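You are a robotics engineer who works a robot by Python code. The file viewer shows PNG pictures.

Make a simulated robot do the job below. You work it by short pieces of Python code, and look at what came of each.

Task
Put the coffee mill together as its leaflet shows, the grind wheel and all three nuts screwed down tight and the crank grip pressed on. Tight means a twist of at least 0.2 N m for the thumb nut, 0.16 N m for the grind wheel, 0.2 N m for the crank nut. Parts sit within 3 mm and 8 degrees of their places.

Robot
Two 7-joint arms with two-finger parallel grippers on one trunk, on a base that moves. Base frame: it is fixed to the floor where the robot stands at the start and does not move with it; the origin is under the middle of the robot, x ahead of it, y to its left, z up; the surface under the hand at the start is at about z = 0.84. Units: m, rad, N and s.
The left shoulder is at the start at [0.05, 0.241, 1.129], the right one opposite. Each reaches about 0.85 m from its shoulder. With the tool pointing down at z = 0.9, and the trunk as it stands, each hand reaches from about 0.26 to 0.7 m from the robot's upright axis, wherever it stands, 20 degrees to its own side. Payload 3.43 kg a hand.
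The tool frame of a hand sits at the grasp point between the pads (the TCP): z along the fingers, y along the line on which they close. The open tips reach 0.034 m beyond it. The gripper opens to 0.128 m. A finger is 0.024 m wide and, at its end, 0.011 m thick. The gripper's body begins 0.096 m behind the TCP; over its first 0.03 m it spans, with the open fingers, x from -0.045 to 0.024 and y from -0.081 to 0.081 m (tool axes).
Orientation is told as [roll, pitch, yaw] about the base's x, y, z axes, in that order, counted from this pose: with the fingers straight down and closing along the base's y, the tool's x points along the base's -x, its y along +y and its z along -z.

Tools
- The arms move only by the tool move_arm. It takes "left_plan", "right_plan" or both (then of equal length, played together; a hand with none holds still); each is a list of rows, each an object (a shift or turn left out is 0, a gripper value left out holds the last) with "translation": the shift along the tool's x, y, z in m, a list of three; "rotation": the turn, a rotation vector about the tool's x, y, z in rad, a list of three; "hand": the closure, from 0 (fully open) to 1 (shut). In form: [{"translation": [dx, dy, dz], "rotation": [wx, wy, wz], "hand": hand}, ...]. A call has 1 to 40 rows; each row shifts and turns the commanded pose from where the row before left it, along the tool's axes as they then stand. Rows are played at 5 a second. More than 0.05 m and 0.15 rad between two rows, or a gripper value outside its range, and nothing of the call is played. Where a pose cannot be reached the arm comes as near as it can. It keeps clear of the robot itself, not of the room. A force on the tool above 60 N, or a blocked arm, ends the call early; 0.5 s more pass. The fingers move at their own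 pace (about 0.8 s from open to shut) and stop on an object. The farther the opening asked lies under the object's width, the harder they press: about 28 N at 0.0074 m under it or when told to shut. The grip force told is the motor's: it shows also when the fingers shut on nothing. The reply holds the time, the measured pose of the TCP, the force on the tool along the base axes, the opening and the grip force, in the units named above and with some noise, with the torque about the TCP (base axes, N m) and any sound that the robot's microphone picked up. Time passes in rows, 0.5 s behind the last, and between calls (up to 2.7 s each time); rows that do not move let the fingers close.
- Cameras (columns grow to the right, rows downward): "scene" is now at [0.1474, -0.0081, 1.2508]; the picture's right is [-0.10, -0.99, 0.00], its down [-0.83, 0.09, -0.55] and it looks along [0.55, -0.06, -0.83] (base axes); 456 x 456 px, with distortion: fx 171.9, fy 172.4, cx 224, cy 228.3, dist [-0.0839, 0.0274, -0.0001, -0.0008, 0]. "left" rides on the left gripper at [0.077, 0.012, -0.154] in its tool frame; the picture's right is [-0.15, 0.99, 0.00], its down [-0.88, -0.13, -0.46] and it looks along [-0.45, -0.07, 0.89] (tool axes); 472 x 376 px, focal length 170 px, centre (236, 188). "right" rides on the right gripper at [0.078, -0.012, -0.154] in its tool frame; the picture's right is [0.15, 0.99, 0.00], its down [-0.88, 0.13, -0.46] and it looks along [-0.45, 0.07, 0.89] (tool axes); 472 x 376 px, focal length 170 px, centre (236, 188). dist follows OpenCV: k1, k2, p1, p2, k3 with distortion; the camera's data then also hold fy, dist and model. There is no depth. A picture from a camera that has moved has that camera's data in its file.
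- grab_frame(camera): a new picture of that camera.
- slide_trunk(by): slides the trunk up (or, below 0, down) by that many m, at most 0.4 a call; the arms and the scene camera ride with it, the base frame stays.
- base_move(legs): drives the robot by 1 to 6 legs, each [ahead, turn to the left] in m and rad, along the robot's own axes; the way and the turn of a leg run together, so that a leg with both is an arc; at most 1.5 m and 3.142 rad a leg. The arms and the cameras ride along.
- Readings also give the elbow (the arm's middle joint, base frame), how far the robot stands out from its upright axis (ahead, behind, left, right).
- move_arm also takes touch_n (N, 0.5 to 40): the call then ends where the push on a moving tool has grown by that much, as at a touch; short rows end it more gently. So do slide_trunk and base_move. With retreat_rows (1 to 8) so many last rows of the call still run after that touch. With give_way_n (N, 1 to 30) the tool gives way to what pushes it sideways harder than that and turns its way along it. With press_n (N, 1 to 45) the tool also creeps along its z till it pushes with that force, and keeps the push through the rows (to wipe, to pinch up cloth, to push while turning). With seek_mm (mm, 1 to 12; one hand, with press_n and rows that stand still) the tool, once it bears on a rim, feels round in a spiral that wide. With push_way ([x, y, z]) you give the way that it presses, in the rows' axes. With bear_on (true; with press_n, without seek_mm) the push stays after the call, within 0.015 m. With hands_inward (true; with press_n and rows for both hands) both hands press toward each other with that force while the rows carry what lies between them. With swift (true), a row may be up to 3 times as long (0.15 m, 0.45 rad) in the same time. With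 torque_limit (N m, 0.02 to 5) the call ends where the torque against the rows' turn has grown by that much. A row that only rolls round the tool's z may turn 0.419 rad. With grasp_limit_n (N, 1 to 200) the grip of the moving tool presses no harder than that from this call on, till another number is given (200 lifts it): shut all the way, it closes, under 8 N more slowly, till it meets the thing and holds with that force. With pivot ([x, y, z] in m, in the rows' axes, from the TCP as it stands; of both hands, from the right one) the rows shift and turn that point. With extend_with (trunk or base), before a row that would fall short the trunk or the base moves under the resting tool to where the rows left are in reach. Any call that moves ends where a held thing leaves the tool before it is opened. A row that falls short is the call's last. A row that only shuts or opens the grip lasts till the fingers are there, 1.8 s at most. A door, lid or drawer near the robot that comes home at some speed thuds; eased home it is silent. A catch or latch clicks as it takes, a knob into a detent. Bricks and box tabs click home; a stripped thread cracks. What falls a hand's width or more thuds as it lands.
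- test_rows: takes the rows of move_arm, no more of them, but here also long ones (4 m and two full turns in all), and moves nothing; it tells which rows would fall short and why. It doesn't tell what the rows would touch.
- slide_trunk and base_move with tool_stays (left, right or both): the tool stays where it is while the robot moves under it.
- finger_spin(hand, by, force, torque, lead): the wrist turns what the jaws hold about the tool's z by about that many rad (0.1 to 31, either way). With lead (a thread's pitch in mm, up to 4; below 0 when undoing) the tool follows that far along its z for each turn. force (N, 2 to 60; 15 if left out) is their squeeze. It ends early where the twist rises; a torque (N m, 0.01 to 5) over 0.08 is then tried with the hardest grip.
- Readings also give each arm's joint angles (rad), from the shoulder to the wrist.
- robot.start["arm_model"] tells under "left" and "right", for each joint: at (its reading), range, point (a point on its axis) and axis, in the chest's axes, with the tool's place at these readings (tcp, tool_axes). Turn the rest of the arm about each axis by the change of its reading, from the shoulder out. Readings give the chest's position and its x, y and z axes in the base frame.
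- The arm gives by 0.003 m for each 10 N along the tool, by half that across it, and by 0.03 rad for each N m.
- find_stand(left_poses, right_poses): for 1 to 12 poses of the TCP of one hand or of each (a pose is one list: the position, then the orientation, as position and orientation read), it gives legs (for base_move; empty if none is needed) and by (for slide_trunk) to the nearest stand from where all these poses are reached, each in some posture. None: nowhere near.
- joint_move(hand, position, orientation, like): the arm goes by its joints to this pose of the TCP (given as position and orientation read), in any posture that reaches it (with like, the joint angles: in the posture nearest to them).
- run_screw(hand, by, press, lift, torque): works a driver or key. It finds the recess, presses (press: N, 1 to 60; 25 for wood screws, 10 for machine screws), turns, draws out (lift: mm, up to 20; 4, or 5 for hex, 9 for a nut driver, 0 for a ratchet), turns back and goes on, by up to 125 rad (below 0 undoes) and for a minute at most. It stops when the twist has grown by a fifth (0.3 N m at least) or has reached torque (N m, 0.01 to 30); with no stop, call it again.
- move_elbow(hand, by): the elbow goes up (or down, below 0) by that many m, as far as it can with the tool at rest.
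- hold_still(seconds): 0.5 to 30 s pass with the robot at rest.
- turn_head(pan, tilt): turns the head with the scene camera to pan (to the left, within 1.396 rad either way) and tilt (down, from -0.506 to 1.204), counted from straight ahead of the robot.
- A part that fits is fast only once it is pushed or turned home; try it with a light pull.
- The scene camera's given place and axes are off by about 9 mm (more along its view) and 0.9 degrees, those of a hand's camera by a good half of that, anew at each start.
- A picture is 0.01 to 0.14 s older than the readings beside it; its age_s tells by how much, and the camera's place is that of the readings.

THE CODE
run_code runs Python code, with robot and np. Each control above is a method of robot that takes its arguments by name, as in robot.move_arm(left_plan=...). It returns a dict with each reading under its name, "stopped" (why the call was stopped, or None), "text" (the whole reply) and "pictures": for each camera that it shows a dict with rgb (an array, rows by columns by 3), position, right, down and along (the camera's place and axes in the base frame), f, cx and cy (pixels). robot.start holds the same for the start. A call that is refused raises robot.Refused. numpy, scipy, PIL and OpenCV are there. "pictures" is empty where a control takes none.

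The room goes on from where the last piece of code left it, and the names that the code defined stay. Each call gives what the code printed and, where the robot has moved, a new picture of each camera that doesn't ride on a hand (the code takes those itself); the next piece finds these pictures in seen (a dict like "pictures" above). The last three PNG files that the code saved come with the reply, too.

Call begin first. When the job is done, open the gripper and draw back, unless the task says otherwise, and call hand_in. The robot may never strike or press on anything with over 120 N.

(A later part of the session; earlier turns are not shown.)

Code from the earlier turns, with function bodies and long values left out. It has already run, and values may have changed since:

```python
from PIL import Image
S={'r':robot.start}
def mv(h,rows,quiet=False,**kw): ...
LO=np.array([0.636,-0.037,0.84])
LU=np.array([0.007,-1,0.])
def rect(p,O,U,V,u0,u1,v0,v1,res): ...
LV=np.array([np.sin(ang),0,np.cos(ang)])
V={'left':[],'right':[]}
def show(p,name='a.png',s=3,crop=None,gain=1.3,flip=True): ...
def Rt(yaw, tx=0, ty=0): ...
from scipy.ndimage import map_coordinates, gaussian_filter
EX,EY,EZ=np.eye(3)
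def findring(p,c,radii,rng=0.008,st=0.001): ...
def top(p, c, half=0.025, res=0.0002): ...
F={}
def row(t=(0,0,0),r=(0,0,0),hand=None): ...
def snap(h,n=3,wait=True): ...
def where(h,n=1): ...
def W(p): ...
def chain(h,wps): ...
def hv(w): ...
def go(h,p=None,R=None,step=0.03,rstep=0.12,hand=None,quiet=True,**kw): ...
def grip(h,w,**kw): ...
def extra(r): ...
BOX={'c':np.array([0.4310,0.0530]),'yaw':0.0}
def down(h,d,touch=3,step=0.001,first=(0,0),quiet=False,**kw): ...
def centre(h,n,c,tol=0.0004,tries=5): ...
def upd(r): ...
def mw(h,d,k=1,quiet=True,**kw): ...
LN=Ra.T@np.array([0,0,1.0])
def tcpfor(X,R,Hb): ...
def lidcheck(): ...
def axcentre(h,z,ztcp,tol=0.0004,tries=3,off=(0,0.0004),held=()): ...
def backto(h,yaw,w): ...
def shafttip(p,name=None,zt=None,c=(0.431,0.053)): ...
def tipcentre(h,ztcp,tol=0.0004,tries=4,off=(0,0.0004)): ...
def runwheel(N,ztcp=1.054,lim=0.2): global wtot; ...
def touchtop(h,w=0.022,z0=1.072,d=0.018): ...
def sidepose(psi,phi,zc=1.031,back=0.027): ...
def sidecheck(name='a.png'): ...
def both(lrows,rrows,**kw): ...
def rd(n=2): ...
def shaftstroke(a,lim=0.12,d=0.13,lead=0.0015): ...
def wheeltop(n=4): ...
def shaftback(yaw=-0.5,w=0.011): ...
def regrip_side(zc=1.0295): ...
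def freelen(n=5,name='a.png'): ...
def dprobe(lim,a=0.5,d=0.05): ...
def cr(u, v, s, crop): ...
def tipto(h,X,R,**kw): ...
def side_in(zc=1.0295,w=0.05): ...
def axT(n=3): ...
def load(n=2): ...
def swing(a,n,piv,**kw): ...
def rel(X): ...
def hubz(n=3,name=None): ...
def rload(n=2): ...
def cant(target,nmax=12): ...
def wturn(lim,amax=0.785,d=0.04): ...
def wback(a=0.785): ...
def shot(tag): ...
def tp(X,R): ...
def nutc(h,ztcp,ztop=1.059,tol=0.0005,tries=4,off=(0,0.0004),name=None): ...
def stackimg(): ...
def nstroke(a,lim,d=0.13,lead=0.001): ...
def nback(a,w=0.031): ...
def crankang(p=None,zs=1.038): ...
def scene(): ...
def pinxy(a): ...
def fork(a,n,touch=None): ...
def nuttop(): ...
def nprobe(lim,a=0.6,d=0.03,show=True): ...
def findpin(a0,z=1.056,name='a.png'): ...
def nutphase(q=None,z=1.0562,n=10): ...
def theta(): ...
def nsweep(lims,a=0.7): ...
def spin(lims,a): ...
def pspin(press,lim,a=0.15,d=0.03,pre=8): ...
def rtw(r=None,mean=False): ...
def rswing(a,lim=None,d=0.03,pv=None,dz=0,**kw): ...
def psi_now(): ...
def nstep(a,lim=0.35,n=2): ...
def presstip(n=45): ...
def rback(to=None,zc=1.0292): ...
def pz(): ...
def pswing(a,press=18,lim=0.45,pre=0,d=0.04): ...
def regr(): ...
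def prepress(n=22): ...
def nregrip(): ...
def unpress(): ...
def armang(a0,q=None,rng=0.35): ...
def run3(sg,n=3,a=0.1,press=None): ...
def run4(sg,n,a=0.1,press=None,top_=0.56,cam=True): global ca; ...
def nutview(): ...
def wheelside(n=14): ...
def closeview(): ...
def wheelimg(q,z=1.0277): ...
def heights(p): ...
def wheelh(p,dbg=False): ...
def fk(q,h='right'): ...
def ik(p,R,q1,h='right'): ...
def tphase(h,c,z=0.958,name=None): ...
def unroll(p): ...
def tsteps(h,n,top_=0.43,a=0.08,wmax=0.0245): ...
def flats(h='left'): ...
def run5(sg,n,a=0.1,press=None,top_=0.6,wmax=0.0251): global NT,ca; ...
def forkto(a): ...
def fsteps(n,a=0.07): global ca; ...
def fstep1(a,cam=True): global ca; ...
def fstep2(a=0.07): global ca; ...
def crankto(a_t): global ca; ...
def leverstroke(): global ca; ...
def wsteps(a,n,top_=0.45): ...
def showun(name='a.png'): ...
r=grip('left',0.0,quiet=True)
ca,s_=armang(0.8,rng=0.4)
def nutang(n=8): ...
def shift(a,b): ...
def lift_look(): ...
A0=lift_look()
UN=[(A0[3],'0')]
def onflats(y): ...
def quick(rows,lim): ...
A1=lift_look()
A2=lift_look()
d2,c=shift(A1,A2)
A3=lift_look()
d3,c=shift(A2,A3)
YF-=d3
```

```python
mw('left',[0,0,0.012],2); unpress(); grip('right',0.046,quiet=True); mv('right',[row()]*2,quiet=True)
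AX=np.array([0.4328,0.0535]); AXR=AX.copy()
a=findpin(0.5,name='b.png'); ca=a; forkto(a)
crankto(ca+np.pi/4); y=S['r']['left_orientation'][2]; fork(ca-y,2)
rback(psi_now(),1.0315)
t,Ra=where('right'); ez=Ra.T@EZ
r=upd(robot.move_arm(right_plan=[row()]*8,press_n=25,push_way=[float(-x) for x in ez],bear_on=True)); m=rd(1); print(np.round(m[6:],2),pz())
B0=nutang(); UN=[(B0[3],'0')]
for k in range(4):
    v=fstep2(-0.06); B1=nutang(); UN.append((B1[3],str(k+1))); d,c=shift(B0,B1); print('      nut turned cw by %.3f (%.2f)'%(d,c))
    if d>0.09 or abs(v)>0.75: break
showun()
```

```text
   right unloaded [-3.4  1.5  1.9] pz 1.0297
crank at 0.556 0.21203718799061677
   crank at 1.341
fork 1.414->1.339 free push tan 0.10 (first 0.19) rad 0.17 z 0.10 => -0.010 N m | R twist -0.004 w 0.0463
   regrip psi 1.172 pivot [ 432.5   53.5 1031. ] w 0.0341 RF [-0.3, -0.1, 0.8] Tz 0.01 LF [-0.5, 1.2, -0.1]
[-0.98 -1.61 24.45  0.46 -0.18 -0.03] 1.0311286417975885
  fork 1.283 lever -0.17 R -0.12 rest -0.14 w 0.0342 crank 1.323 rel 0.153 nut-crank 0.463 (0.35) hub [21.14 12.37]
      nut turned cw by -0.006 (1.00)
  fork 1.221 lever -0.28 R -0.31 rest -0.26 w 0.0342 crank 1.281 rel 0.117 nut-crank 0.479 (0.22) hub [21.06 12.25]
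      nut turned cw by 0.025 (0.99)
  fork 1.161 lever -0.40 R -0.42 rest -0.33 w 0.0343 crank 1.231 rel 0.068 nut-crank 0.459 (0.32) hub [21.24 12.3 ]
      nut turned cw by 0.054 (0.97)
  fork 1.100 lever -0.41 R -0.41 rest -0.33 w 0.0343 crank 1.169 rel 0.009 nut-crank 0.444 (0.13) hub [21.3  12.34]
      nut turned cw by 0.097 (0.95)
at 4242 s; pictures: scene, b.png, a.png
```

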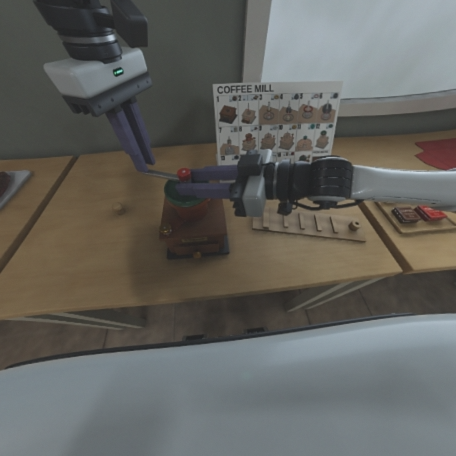

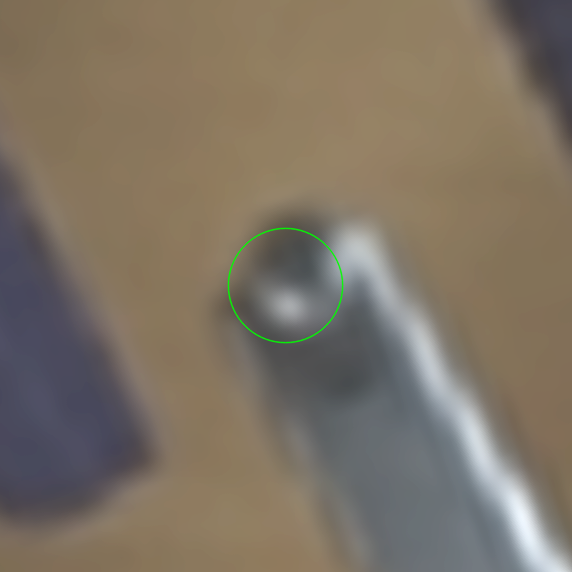

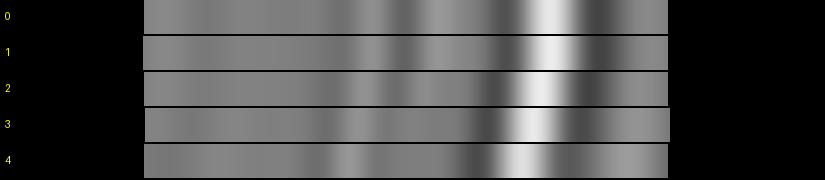

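```python
for k in range(8):
    v=fstep2(-0.07); B2=nutang(); UN.append((B2[3],str(k+5))); d,c=shift(B1,B2); B1=B2; print('      nut step cw %.3f (%.2f)'%(d,c),'Fz R',S['r']['right_contact_force'][2])
    if abs(v)>0.64 or ca-psi_now()<-0.5 or S['r']['right_width']>0.0352: break
showun()
```

```text
fork 1.033 lever -0.45 R -0.46 rest -0.37 w 0.0343 crank 1.104 rel -0.055 nut-crank 0.339 (0.08) hub [21.34 12.29]
      nut step cw 0.043 (0.96) Fz R 23.9
  fork 0.964 lever -0.47 R -0.52 rest -0.35 w 0.0344 crank 1.035 rel -0.125 nut-crank 0.455 (0.11) hub [21.33 12.34]
      nut step cw 0.062 (0.95) Fz R 23.6
  fork 0.895 lever -0.45 R -0.50 rest -0.38 w 0.0344 crank 0.976 rel -0.180 nut-crank 0.361 (0.23) hub [21.2  12.28]
      nut step cw 0.060 (0.99) Fz R 24.6
  fork 0.825 lever -0.51 R -0.53 rest -0.42 w 0.0344 crank 0.901 rel -0.258 nut-crank 0.338 (0.23) hub [21.29 12.35]
      nut step cw 0.041 (0.99) Fz R 24.2
  fork 0.757 lever -0.50 R -0.48 rest -0.43 w 0.0344 crank 0.833 rel -0.325 nut-crank 0.428 (0.21) hub [21.27 12.34]
      nut step cw 0.035 (0.97) Fz R 24.9
  fork 0.681 lever -0.61 R -0.56 rest -0.45 w 0.0344 crank 0.760 rel -0.396 nut-crank 0.411 (0.36) hub [21.26 12.3 ]
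      nut step cw 0.022 (0.96) Fz R 23.9
  fork 0.611 lever -0.53 R -0.54 rest -0.44 w 0.0344 crank 0.691 rel -0.465 nut-crank 0.473 (0.24) hub [21.31 12.31]
      nut step cw 0.038 (0.96) Fz R 24.6
  fork 0.544 lever -0.57 R -0.57 rest -0.44 w 0.0344 crank 0.622 rel -0.536 nut-crank 0.536 (0.30) hub [21.31 12.27]
      nut step cw 0.044 (0.98) Fz R 24.5
at 4259 s; pictures: scene, a.png
```

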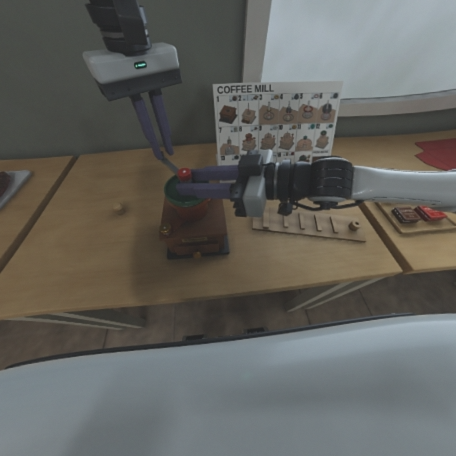

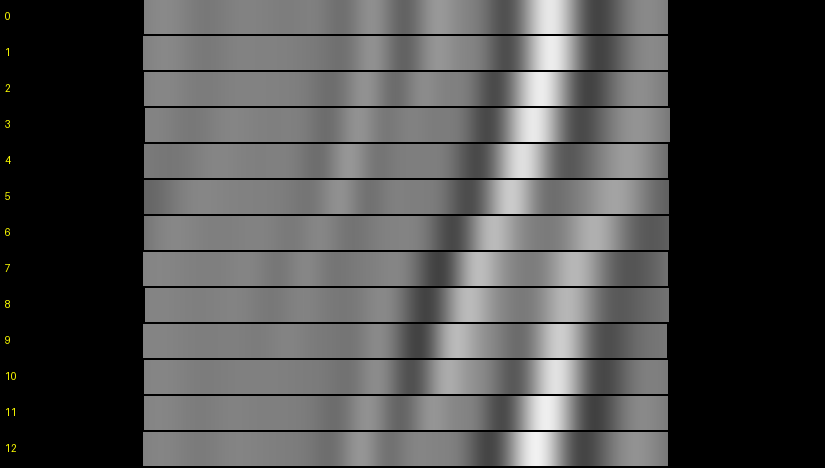

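```python
y=S['r']['left_orientation'][2]; fork(ca-y,2); grip('left',0.031,quiet=True); mw('left',[0,0,0.03],3)
unpress(); grip('right',0.046,quiet=True); mv('right',[row()]*2,quiet=True)
# swing the free rotor so that the crank lies mid-slot and there is room for a stroke
ca,s_=armang(0.62,rng=0.2); forkto(ca); crankto(ca+np.pi/4+0.1); y=S['r']['left_orientation'][2]; fork(ca-y,2); grip('left',0.031,quiet=True); mw('left',[0,0,0.03],3)
go('left',[0.4325,0.0535,1.108],Rt(2.5),step=0.02,rstep=0.14)
p,X=nutc('left',1.104,ztop=1.0558,off=(0,0)); AXR=X[:2].copy(); print('AXR',AXR)
rback(1.27,1.0315); grip('right',0.046,quiet=True)
presstip(45)
rback(psi_now(),1.0315)
m=prepress(24)
ca,s_=armang(1.5,rng=0.25); print('crank %.3f'%ca,'rel %.3f'%(ca-psi_now()),s_)
for k in range(4):
    r,tu=rswing(0.065,0.8,d=0.022); ca,s_=armang(ca-0.05,rng=0.2); print('      crank %.3f'%ca,'rel %.3f'%(ca-psi_now()),round(s_,2),r['right_elbow'],r['right_joint angles'][5:])
    if r['stopped']: break
show(V['left'][-1],'c.png',2)
```

```text
fork 0.544->0.620 free push tan 0.17 (first 0.23) rad -0.23 z 0.13 => -0.016 N m | R twist -0.010 w 0.0344
   right unloaded [-0.4 -0.   2.5] pz 1.0298
   crank at 1.517
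fork 1.467->1.509 free push tan -0.11 (first 1.02) rad -0.06 z 0.15 => 0.011 N m | R twist -0.004 w 0.0463
  nut err [ 0.13 -0.36  0.04] world [ 432.8   55.3 1055.8] tcp [ 432.6   54.7 1104. ]
AXR [0.4328 0.0553]
   regrip psi 1.263 pivot [ 433.6   55.2 1031.9] w 0.0344 RF [-1.5, -0.2, -0.5] Tz 0.03 LF [0.1, 0.7, -0.4]
  nut err [-0.22  0.07 -0.83] world [ 432.2   53.7 1057. ] tcp [ 432.5   53.4 1103.2]
tips at 1.0587 STOP
LF [0.4, -1.2, 44.4] [0.4313, 0.0524, 1.0914]
   regrip psi 1.268 pivot [ 432.3   54.9 1031.5] w 0.0343 RF [-1.4, 1.0, -0.3] Tz 0.07 LF [1.6, -0.6, 43.5]
   base: Tz 0.010 twist -0.020 RF [-1.9 -1.8 23.4] LF [ 1.2 -0.1 42.6] pz 1.0314
crank 1.542 rel 0.272 0.27296745121240606
psi 1.269->1.216 lim 0.8 free twist 0.420 (Tz 0.40) RF [-0.4, -2.8, 23.5] w 0.0347 | LF [0.7, -0.1, 44.2] LTz -0.13 Lz 1.0925
      crank 1.532 rel 0.319 0.27 [0.2621, -0.466, 1.1135] [0.241, -2.594]
psi 1.214->1.152 lim 0.8 free twist 0.389 (Tz 0.36) RF [0.2, -2.3, 22.9] w 0.0345 | LF [-0.5, 1.6, 44.5] LTz -0.15 Lz 1.0925
      crank 1.478 rel 0.325 0.27 [0.2604, -0.4661, 1.089] [0.377, -2.468]
psi 1.152->1.083 lim 0.8 free twist 0.465 (Tz 0.44) RF [2.0, 1.3, 22.3] w 0.0346 | LF [-0.2, 0.3, 44.7] LTz -0.2 Lz 1.0925
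      crank 1.416 rel 0.331 0.27 [0.2613, -0.4598, 1.0741] [0.504, -2.365]
psi 1.084->1.023 lim 0.8 free twist 0.447 (Tz 0.43) RF [1.0, 0.2, 21.5] w 0.0346 | LF [-0.5, 1.1, 44.7] LTz -0.17 Lz 1.0925
      crank 1.346 rel 0.322 0.27 [0.2656, -0.4541, 1.0585] [0.625, -2.279]
at 4320 s; pictures: scene, c.png
```

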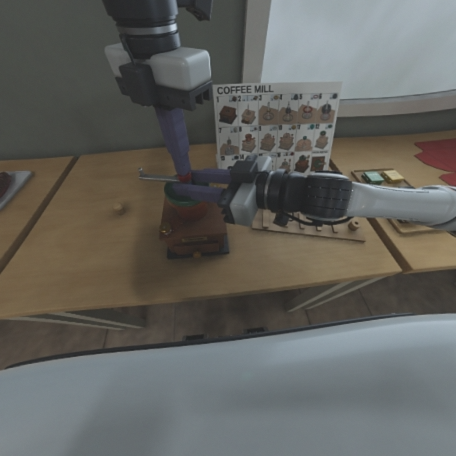

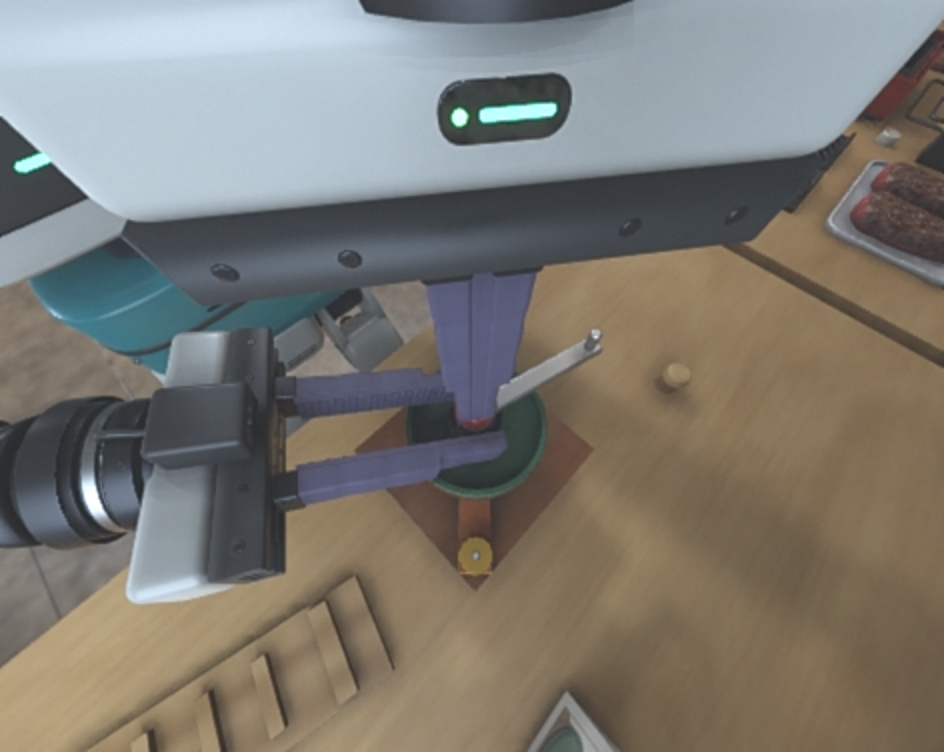

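```python
mw('left',[0,0,0.04],8); unpress()
r,tu=rswing(psi_now()-1.1,0.25)
t,Ra=where('right'); ez=Ra.T@EZ
r=upd(robot.move_arm(right_plan=[row()]*6,press_n=18,push_way=[float(-x) for x in ez],bear_on=True))
go('left',[0.432,0.054,1.125],None,hand=hv(0.032))
go('left',[0.371,0.113,1.12],Rt(2.9),step=0.02,rstep=0.14); go('left',[0.371,0.1125,1.01],None,step=0.02,touch_n=5)
p,X,Xt=centre('left','nutA',[0.371,0.113,0.958],tol=0.0005,tries=3)
t,_=where('left'); r,t=down('left',t[2]-0.9830,3,0.003)
p,X,Xt=centre('left','nutA',[0.371,0.113,0.958],tol=0.0006,tries=3)
i0=tphase('left',X[:2]); r=grip('left',0.0,quiet=True); print(np.round(rd(2),2),r['left_width'])
tsteps('left',14,top_=0.46,a=0.08,wmax=0.0242)
grip('left',0.031,quiet=True); mv('left',[row()]*2,quiet=True)
i1=tphase('left',X[:2]); Image.fromarray(np.hstack([i0,i1])).save('a.png'); show(V['left'][-1],'c.png',2)
```

```text
right unloaded [-1.   2.7  1.6] pz 1.0291
psi 1.009->1.096 lim 0.25 free twist -0.056 (Tz 0.05) RF [-4.2, 3.3, 2.5] w 0.0345 | LF [0.1, 0.1, 0.3] LTz -0.01 Lz 1.1055
centred: world [0.3717 0.112  0.958 ] tool [-0.3627  0.2868 52.4395]
down: tcp [0.3731 0.1137 0.9836] F [-0.2, 0.2, -0.1] T [0.0, -0.02, 0.01] w 0.0322 free []
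centred: world [0.3716 0.113  0.958 ] tool [-0.0335  0.299  25.1978]
    {8: (-0.139, 0.02), 10: (0.15, 0.04), 12: (-0.068, 0.02), 14: (-0.108, 0.12), 16: (-0.06, 0.01)}
[ 0.36  0.36 -0.22  0.02 -0.06  0.09 -2.06  1.29 16.78  0.46  0.11  0.08] 0.0234
  yaw 2.827 Tz 0.19 F [-0.6, 0.6, -0.8] w 0.0241 None
  yaw 2.752 Tz 0.33 F [1.1, 1.5, 0.0] w 0.0244 None
  yaw 2.668 Tz 0.27 F [0.4, 3.5, 0.5] w 0.0247 None
  yaw 2.594 Tz 0.28 F [2.1, 2.9, -0.3] w 0.0246 None
    {8: (-0.087, 0.02), 10: (0.052, 0.02), 12: (-0.258, 0.02), 14: (0.212, 0.12), 16: (-0.123, 0.02)}
at 4352 s; pictures: scene, a.png, c.png
```

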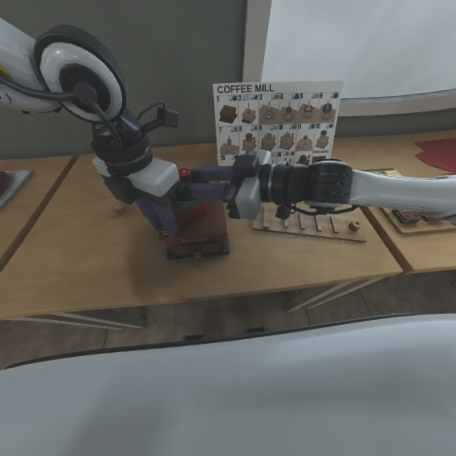

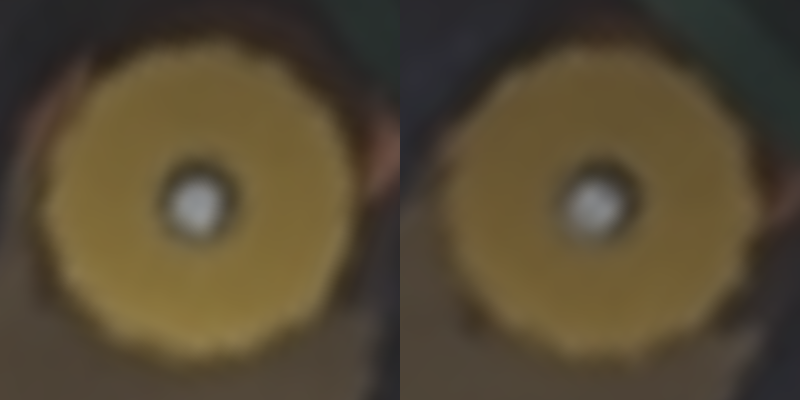

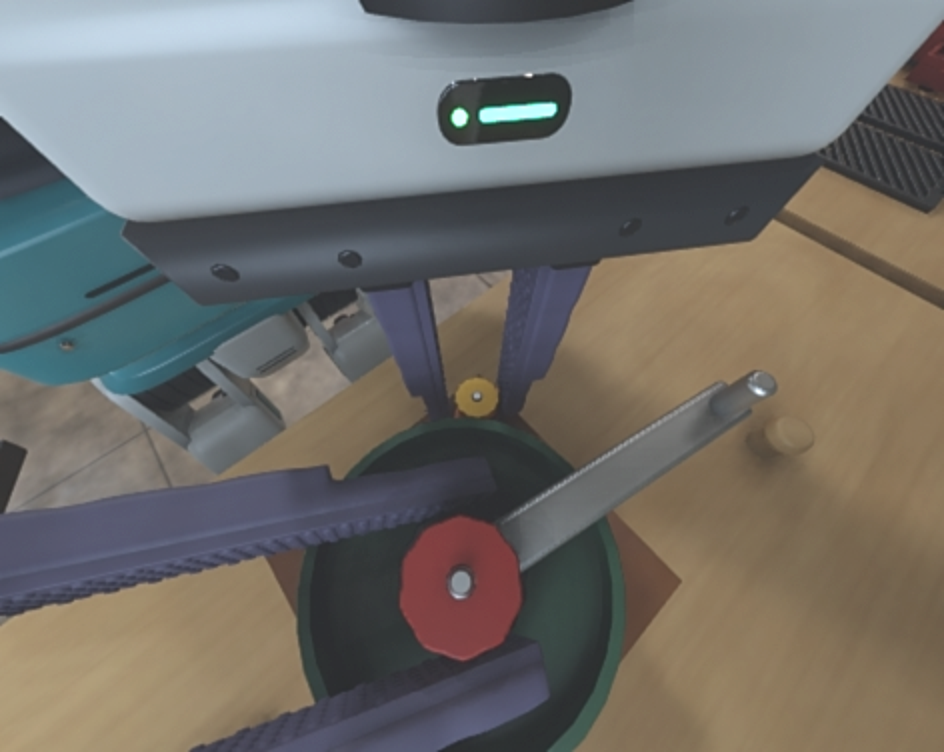

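```python
def tturn(h,c,yaw,n,top_=0.46,a=0.08,z=0.9815,nm='nutA',wmax=0.0241):
    go(h,None,Rt(yaw),rstep=0.12); t,_=where(h); mw(h,[0,0,z-t[2]],2,touch_n=4)
    centre(h,nm,np.r_[c,0.958],tol=0.0005,tries=3); r=grip(h,0.0,quiet=True); m=rd(1); k=0 if h=='left' else 6; print('  grip w',r[h+'_width'],np.round(m[k:k+6],2),'z',r[h+'_position'][2])
    tsteps(h,n,top_=top_,a=a,wmax=wmax); grip(h,0.031,quiet=True); mv(h,[row()]*2,quiet=True); return tphase(h,c)
i2=tturn('left',X[:2],2.88,12)
```

```text
centred: world [0.3713 0.1119 0.958 ] tool [ 0.3015  0.0569 22.7432]
  grip w 0.0234 [ 0.08  1.31  0.    0.15  0.09 -0.02] z 0.98
  yaw 2.81 Tz 0.33 F [1.0, 1.1, 0.3] w 0.0234 None
  yaw 2.731 Tz 0.32 F [0.3, -0.1, 0.4] w 0.0235 None
  yaw 2.647 Tz 0.3 F [-0.6, -0.8, 0.0] w 0.0238 None
  yaw 2.564 Tz 0.14 F [0.1, 0.3, 1.5] w 0.0246 None
    {8: (-0.3, 0.0), 10: (-0.107, 0.08), 12: (0.25, 0.08), 14: (0.126, 0.17), 16: (-0.04, 0.05)}
at 4364 s; pictures: scene
```

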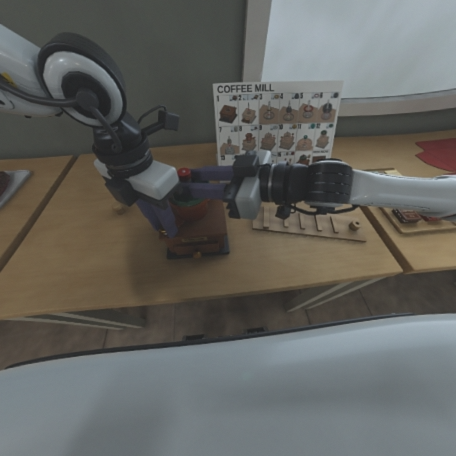

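```python
def ph14(h,c):
    q=snap(h,8); w=W(q); Xc,sc=findring(w,np.r_[c,0.958],[0.0125],rng=0.002); res=0.00008
    im=top(w,Xc,0.016,res).astype(float); an=np.linspace(0,2*np.pi,240,endpoint=False); rr=np.arange(0.0105,0.0142,0.0001); Rr=[]
    for a in an:
        v=map_coordinates(im[...,0],[(0.016-rr*np.cos(a))/res,(0.016-rr*np.sin(a))/res],order=1); v=(v-v[-4:].mean())/(v[:4].mean()-v[-4:].mean()+1e-9); Rr.append(rr[0]+np.clip(v,0,1.2).sum()*0.0001)
    return np.angle((np.array(Rr)*np.exp(14j*an)).mean())/14
P14=2*np.pi/14
yf=2.88-0.086; ph=ph14('left',X[:2])
for k in range(3):
    go('left',None,Rt(yf),rstep=0.12); centre('left','nutA',np.r_[X[:2],0.958],tol=0.0005,tries=3)
    r=grip('left',0.0,quiet=True); print('  grip w',r['left_width'],r['left_position'][2]); quick([0.05]*4,0.75)
    grip('left',0.031,quiet=True); mv('left',[row()]*2,quiet=True); p2=ph14('left',X[:2]); d=(ph-p2+0.1)%P14-0.1; ph=p2; yf-=d; print('  nut turned %.3f'%d)
    if d<0.03: break
```

```text
centred: world [0.3729 0.1135 0.958 ] tool [ 0.4848  0.1451 21.6945]
  grip w 0.0234 0.9813
   turned 0.198 free end L 0.24 R 0.03 w 0.0242 0.0345
  nut turned -0.017
at 4370 s; pictures: scene
```

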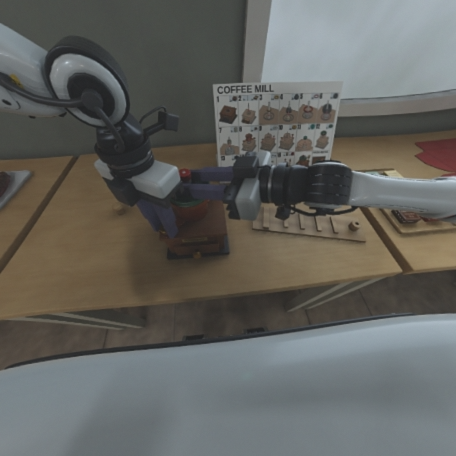

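```python
t,_=where('left'); go('left',[t[0],t[1],1.12],None,step=0.015)
go('left',[0.40,0.22,1.12],Rt(2.0),step=0.03); go('left',[0.50,0.31,1.05],Rt(0.6),step=0.03)
unpress(); grip('right',0.056,quiet=True); mv('right',[row()]*2,quiet=True); print(pz(),psi_now(),S['r']['right_joint angles'])
mw('right',[0,0,1.040-pz()],3,touch_n=4)
a,Rn=sidepose(1.1,0.3,1.042,0.10); w=[(a,Rn),([0.42,-0.15,1.07],Rt(0.9,0,-0.6)),([0.44,-0.24,1.06],Rt(0))]
txt=robot.test_rows(right_plan=chain('right',w))['text']; print(txt[:300])
if 'every row' in txt:
    go('right',a,Rn,step=0.012,touch_n=4); go('right',[0.42,-0.15,1.07],Rt(0.9,0,-0.6)); r=go('right',[0.44,-0.24,1.06],Rt(0)); print(r['right_joint angles'],r['right_elbow'])
show(snap('left',2),'c.png',2)
```

```text
right unloaded [-2.4  2.8  0.6] pz 1.0291
1.0303037135438775 1.091273344044305 [1.319, 0.85, -1.412, 2.318, -2.44, 0.522, -2.407]
every row is in reach
[2.028, 0.857, -1.656, 1.756, -1.225, 1.77, -2.218] [0.247, -0.4626, 1.2318]
at 4392 s; pictures: scene, c.png
```

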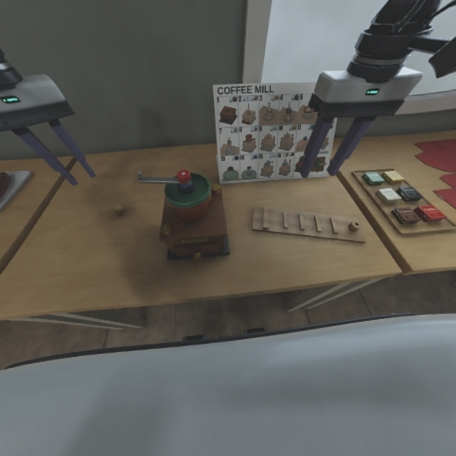

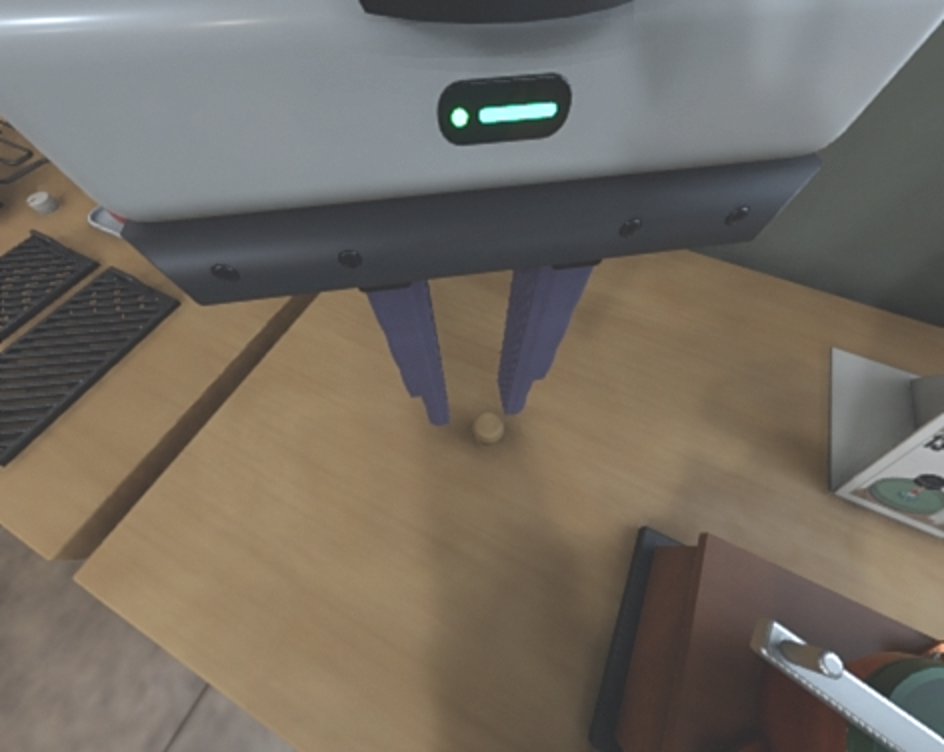

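```python
def lastturn(h,c,yf,nm,tries=4):
    go(h,np.r_[c,1.12],Rt(yf),hand=hv(0.032)); go(h,np.r_[c,1.005],None,step=0.02,touch_n=5)
    centre(h,nm,np.r_[c,0.958],tol=0.0006,tries=3); t,_=where(h); down(h,t[2]-0.9825,3,0.003,quiet=True)
    p,X,Xt=centre(h,nm,np.r_[c,0.958],tol=0.0005,tries=3); ph=ph14(h,X[:2])
    for k in range(tries):
        r=grip(h,0.0,quiet=True); print('  grip w',r[h+'_width'],'yaw',r[h+'_orientation'][2],r[h+'_contact_force'])
        tsteps(h,4,top_=0.52,a=0.07,wmax=0.0242)
        grip(h,0.031,quiet=True); mv(h,[row()]*2,quiet=True); p2=ph14(h,X[:2]); d=(ph-p2+0.1)%P14-0.1; ph=p2; yf-=d; print('  nut turned %.3f'%d)
        if d<0.04: break
        go(h,None,Rt(yf),rstep=0.12); centre(h,nm,np.r_[c,0.958],tol=0.0005,tries=3)
    show(snap(h,2),'c.png',2); t,_=where(h); go(h,[t[0],t[1],1.12],None,step=0.015)
go('right',[0.48,-0.10,1.12],Rt(-0.6)); lastturn('right',np.array([0.4915,-0.0075]),-0.82,'nutB',tries=3)
```

```text
centred: world [ 0.4918 -0.0077  0.958 ] tool [-0.1993 -0.2104 46.5793]
centred: world [ 0.4923 -0.0068  0.958 ] tool [ 0.0976  0.1501 24.442 ]
  grip w 0.0236 yaw -0.819 [1.0, -1.5, 0.2]
  yaw -0.882 Tz 0.21 F [0.6, 2.6, -0.5] w 0.023 None
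  yaw -0.951 Tz 0.12 F [-1.0, 0.6, 0.0] w 0.023 None
  yaw -1.014 Tz 0.37 F [0.0, -0.4, -0.2] w 0.0231 None
  yaw -1.085 Tz 0.34 F [-1.2, 0.3, -0.8] w 0.0231 None
  nut turned 0.186
centred: world [ 0.4913 -0.0076  0.958 ] tool [ 0.0231 -0.3054 24.6624]
  grip w 0.0233 yaw -1.006 [-2.1, -0.5, 0.1]
  yaw -1.069 Tz 0.12 F [-0.4, 0.3, -3.5] w 0.0231 None
  yaw -1.13 Tz 0.36 F [-0.9, 0.3, -1.7] w 0.0233 None
  yaw -1.203 Tz 0.44 F [-1.1, 0.3, -1.5] w 0.0235 None
  yaw -1.274 Tz 0.26 F [-1.1, 0.7, 0.0] w 0.0239 None
  nut turned 0.089
centred: world [ 0.4918 -0.0071  0.958 ] tool [ 0.4182  0.2729 23.892 ]
  grip w 0.0235 yaw -1.095 [0.6, 0.0, 0.3]
  yaw -1.155 Tz 0.27 F [0.3, 0.5, 0.4] w 0.0234 None
  yaw -1.22 Tz 0.36 F [0.5, -0.6, 0.1] w 0.0234 None
  yaw -1.295 Tz 0.29 F [-2.5, 1.3, 0.2] w 0.0234 None
  yaw -1.361 Tz 0.4 F [-1.6, -0.3, 0.0] w 0.0241 None
  nut turned 0.115
centred: world [ 0.4915 -0.0076  0.958 ] tool [ 0.4551  0.2102 23.6892]
at 4435 s; pictures: scene, c.png
```

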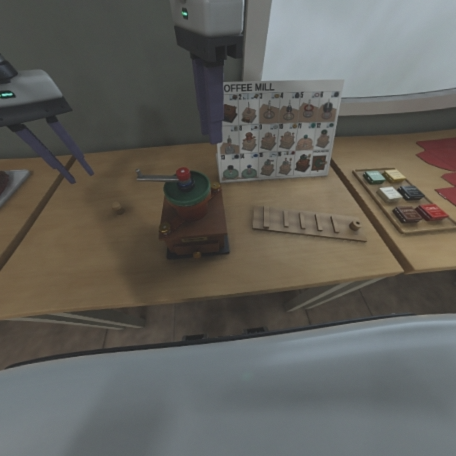

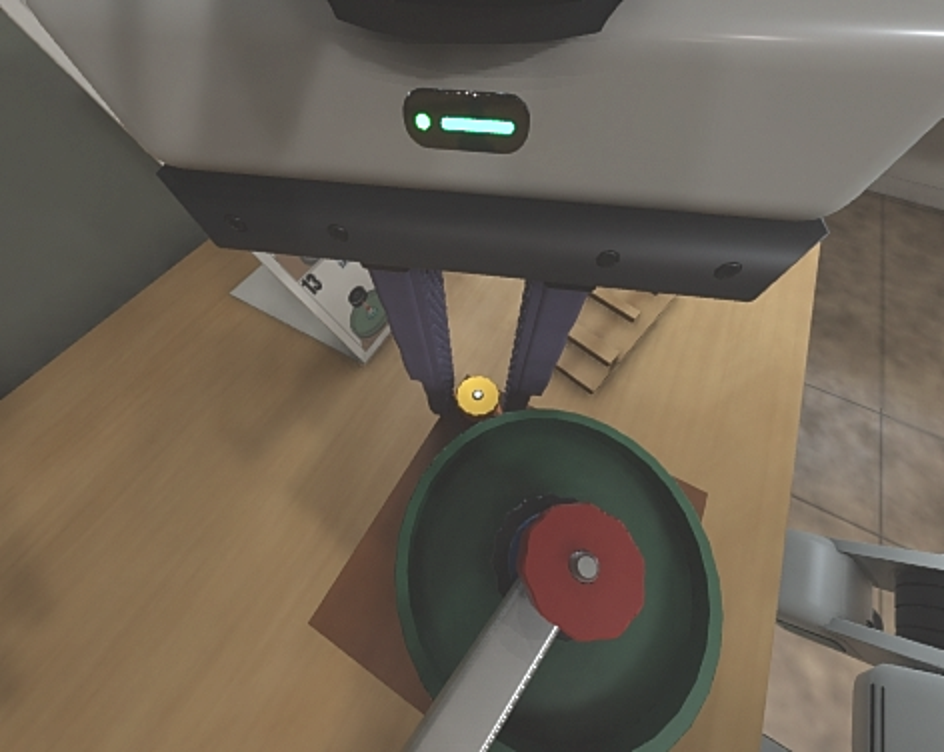

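```python
print(LO,LU,LV,LN,BOX)
# best stored view of the leaflet's bottom row
best=[]
for h in ('left','right'):
    for i,p in enumerate(V[h]):
        try:
            w=W(p); X=LO+LU*0.27+LV*0.04; d=X-w['position']; z=d@w['along']
            if z>0.05:
                u=w['cx']+w['f']*(d@w['right'])/z; v=w['cy']+w['f']*(d@w['down'])/z
                if 40<u<430 and 20<v<200: best.append((np.linalg.norm(d)/abs(d@LN)*np.linalg.norm(d),h,i,round(u),round(v)))
        except Exception as e: pass
print(sorted(best)[:8])
```

```text
[ 0.636 -0.037  0.84 ] [ 0.007 -1.     0.   ] [0.4924 0.     0.8704] [-0.309  -0.0029 -0.9511] {'c': array([0.431, 0.053]), 'yaw': 0.0}
[(np.float64(0.4718530046445062), 'right', 502, 196, 190), (np.float64(0.48076172833562025), 'right', 471, 379, 186), (np.float64(0.48699416697025577), 'right', 479, 389, 194), (np.float64(0.48879896414579455), 'right', 472, 393, 194), (np.float64(0.5031806097658035), 'right', 473, 403, 200), (np.float64(0.5666311493351651), 'right', 9, 412, 74), (np.float64(0.6602807545815332), 'right', 11, 284, 61), (np.float64(0.7285041304061479), 'left', 14, 102, 99)]
at 4435 s; pictures: none, as the robot has not moved
```

```python
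NN=np.cross(LU,LV); print(NN)
def leafviews(u,v,n=2):
    best=[]
    for h in ('left','right'):
        for i,p in enumerate(V[h]):
            try: w=W(p)
            except Exception: continue
            X=LO+LU*u+LV*v; d=X-w['position']; z=d@w['along']
            if z>0.05:
                uu=w['cx']+w['f']*(d@w['right'])/z; vv=w['cy']+w['f']*(d@w['down'])/z
                if 25<uu<447 and 20<vv<215 and not(190<uu<280 and vv>160): best.append((round(z*np.linalg.norm(d)/abs(d@NN),3),h,i,round(uu),round(vv)))
    return sorted(best)[:n]
ims=[]
for u in (0.18,0.26):
    b=leafviews(u,0.035,3); print(b)
    for s,h,i,_,_ in b[:2]:
        ims.append(np.clip(rect(W(V[h][i]),LO,LU,LV,0.14,0.32,0.0,0.075,0.00018).astype(float)*1.3,0,255).astype(np.uint8))
Image.fromarray(np.vstack(ims[:2])).save('a.png'); Image.fromarray(np.vstack(ims[2:])).save('b.png')
```

```text
[-0.8704 -0.0061  0.4924]
[(np.float64(0.236), 'left', 13, 72, 135), (np.float64(0.236), 'right', 6, 398, 141), (np.float64(0.251), 'right', 384, 65, 57)]
[(np.float64(0.205), 'left', 13, 28, 62), (np.float64(0.226), 'right', 9, 404, 68), (np.float64(0.255), 'right', 448, 95, 182)]
at 4435 s; pictures: a.png, b.png
```

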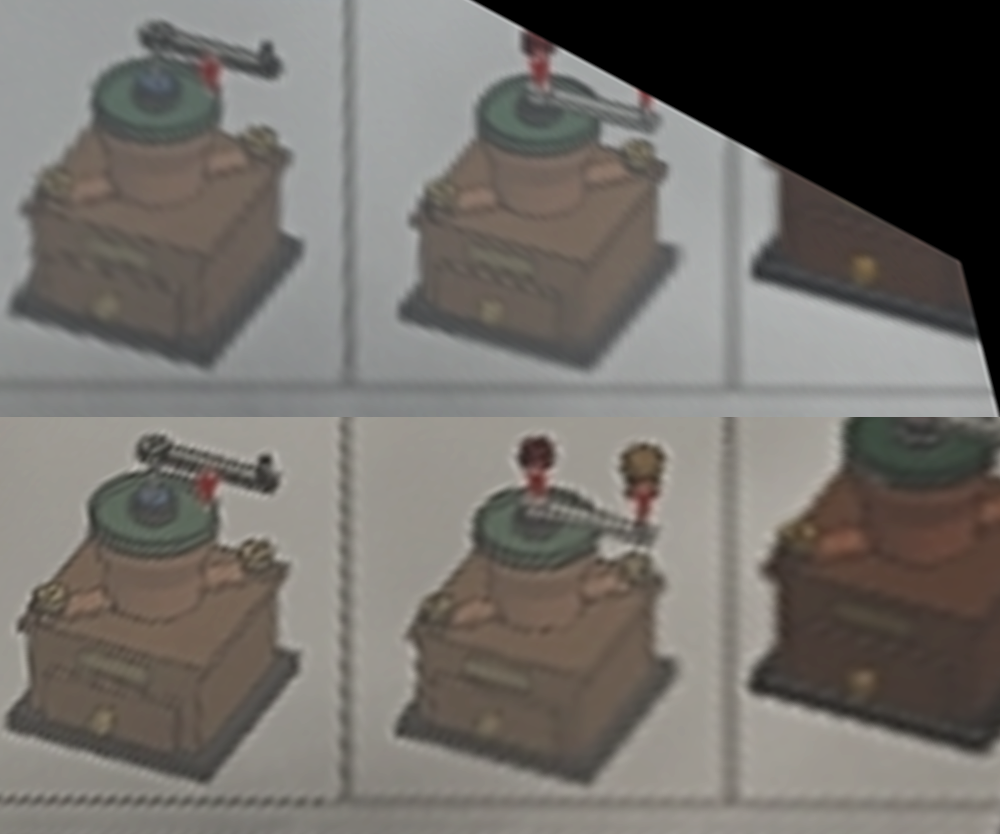

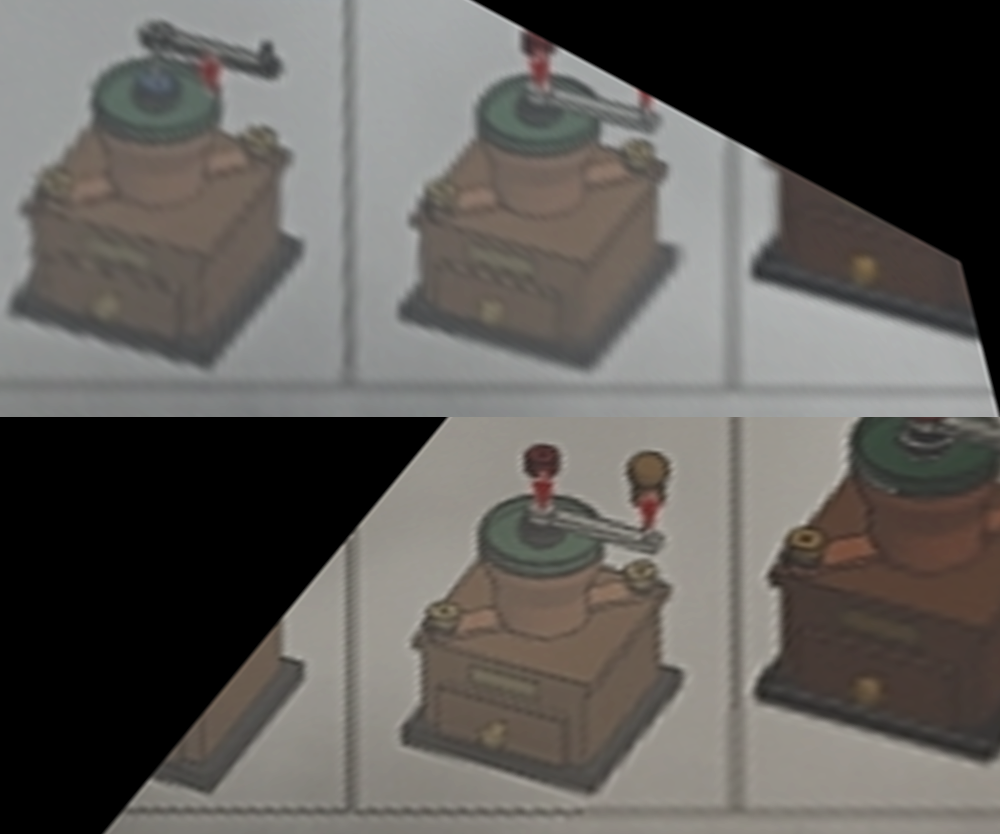

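```python
pl=snap('left'); show(pl,'a.png',s=2)
pr=snap('right'); show(pr,'b.png',s=2)
```

```text
at 4436 s; pictures: scene, a.png, b.png
```

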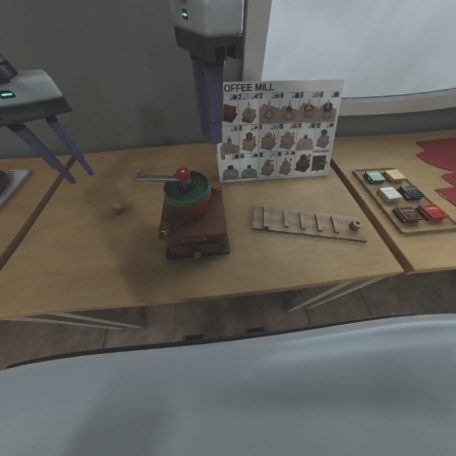

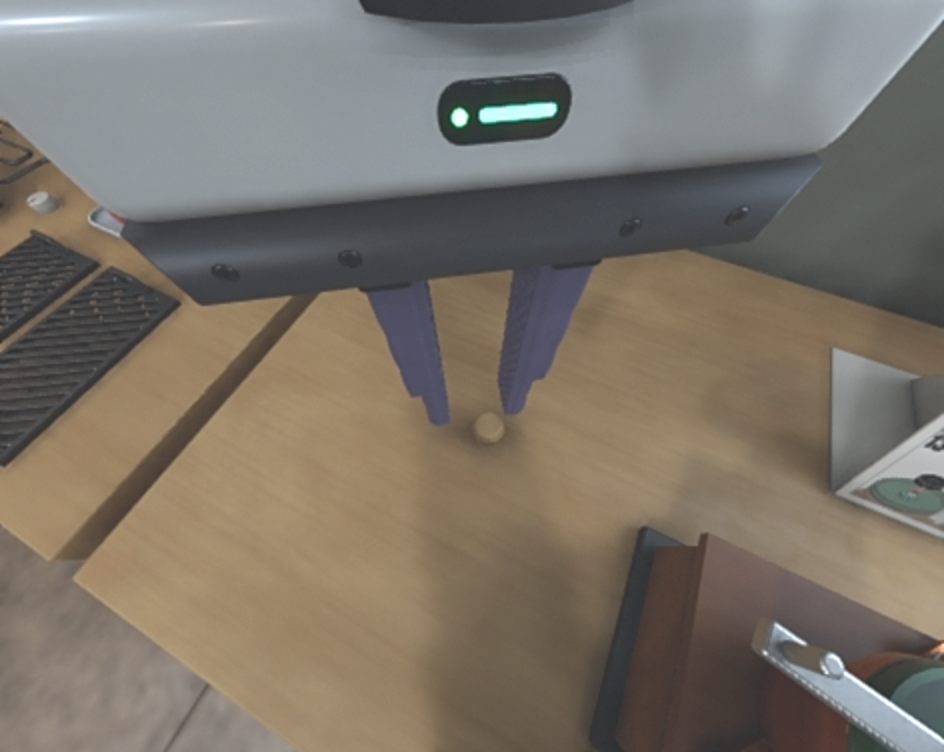

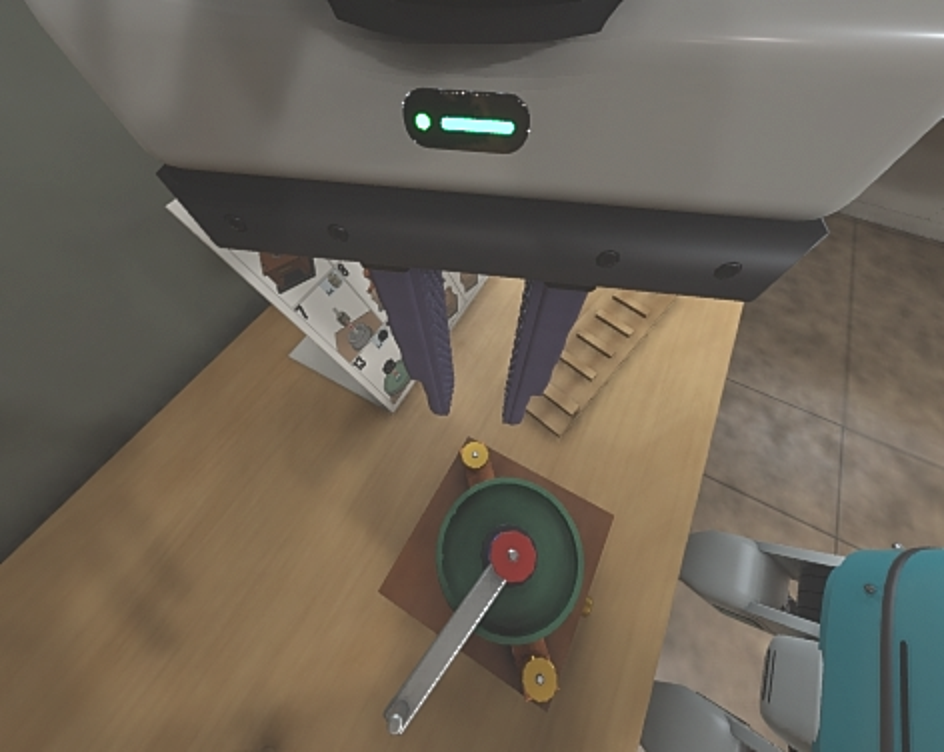

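```python
t=robot.test_rows(right_plan=chain('right',[([0.47,-0.12,1.12],Rt(-0.7)),([0.44,-0.25,1.08],Rt(0))])); print(t['text'][:400])
go('right',[0.47,-0.12,1.12],Rt(-0.7)); go('right',[0.44,-0.25,1.08],Rt(0))
go('left',[0.5344,0.3092,0.93],Rt(0.6),hand=hv(0.05))
p=snap('left',3); show(p,'a.png',s=2)
w=W(p)
Image.fromarray(np.clip(top(w,np.r_[F['knob'][:2],0.868],0.03,0.0001)*1.4,0,255).astype(np.uint8)).save('b.png')
print(S['r']['text'])
```

```text
every row is in reach
clock: 4442.1
left_position: [0.5331, 0.309, 0.9283]
left_orientation: [-0.002, -0.001, 0.597]
left_contact_force: [-0.2, 0.7, 0.0]
left_mean force: [0.09, 0.06, 0.22]
left_torque: [0.03, 0.03, -0.01]
left_width: 0.0505
left_finger_force: 0.0
left_joint angles: [1.772, 0.827, -1.758, 1.417, -1.431, 1.552, -1.969]
left_elbow: [0.2703, 0.4544, 1.1674]
right_position: [0.4412, -0.2489, 1.0783]
right_orientation: [-0.002, 0.003, -0.005]
right_contact_force: [-0.3, 0.3, 0.0]
right_mean force: [0.13, 0.06, -0.07]
right_torque: [-0.03, -0.02, 0.01]
right_width: 0.0307
right_finger_force: 0.1
right_joint angles: [2.058, 0.845, -1.625, 1.691, -1.206, 1.838, -2.25]
right_elbow: [0.2468, -0.4614, 1.229]
trunk travel left (down, up): [-0.3, 0.101]
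robot x, y, heading: [-0.0003, -0.0011, 0.005]
stands out: [0.59, 0.28, 0.522, 0.523]
chest position: [-0.0002, -0.0004, 1.1273]
chest axes: [[1.0, 0.0, 0.0], [0.0, 1.0, 0.0], [0.0, 0.0, 1.0]]
head pan, tilt: [-0.103, 0.983]
at 4442 s; pictures: scene, a.png, b.png
```

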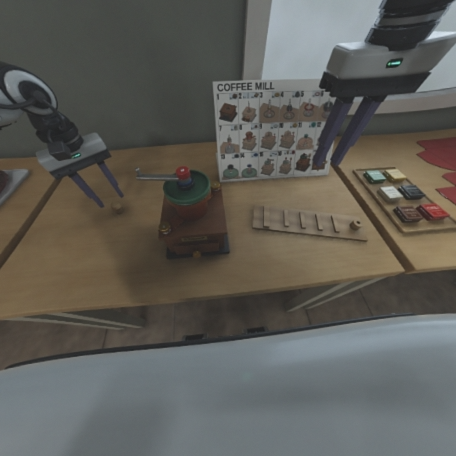

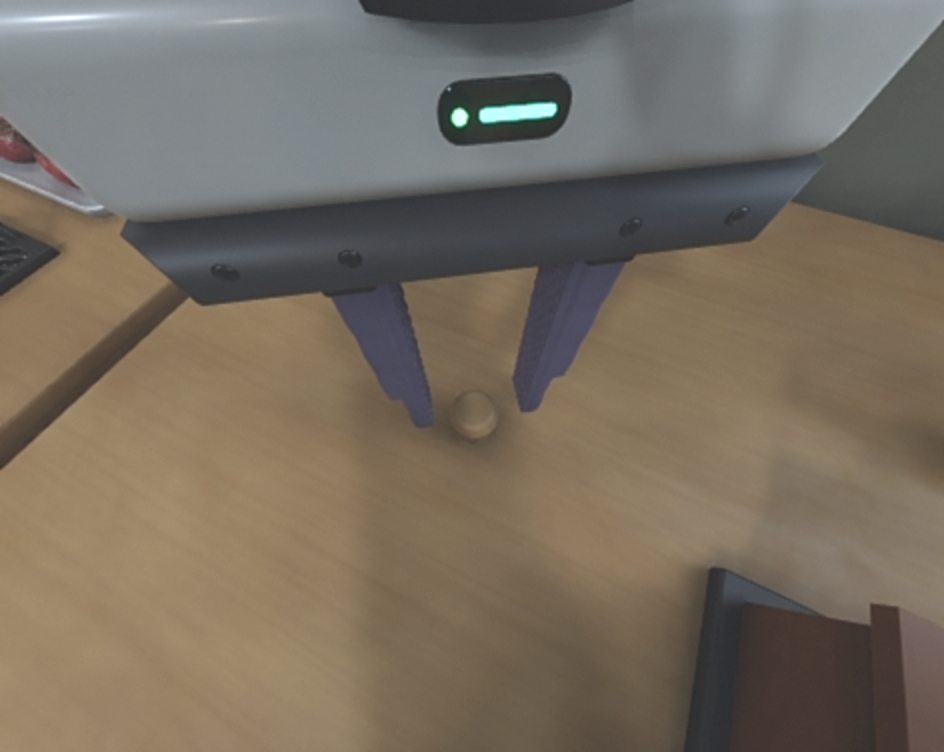

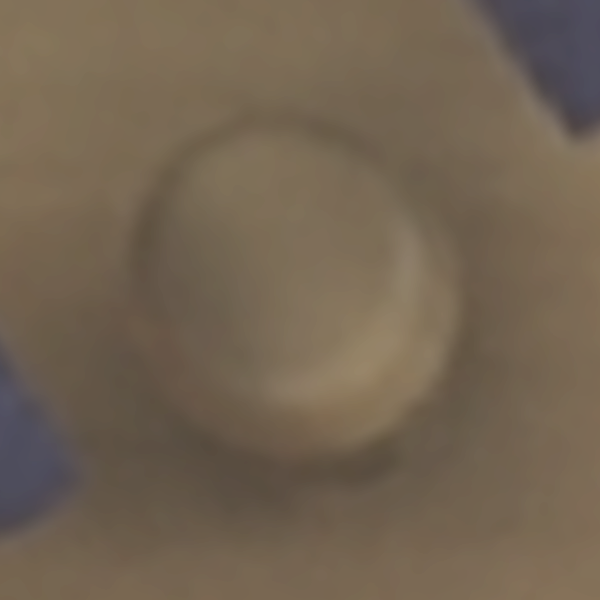

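```python
go('left',[0.52,0.29,1.11],Rt(1.0),hand=hv(0.03))
ca=findpin(1.43)
p=V['left'][-1]; show(p,'b.png',s=2)
print(armang(ca,p))
```

```text
crank at 1.398 0.21636508794434595
(np.float64(1.3839836302049588), np.float64(0.21927246421931593))
at 4447 s; pictures: scene, a.png, b.png
```

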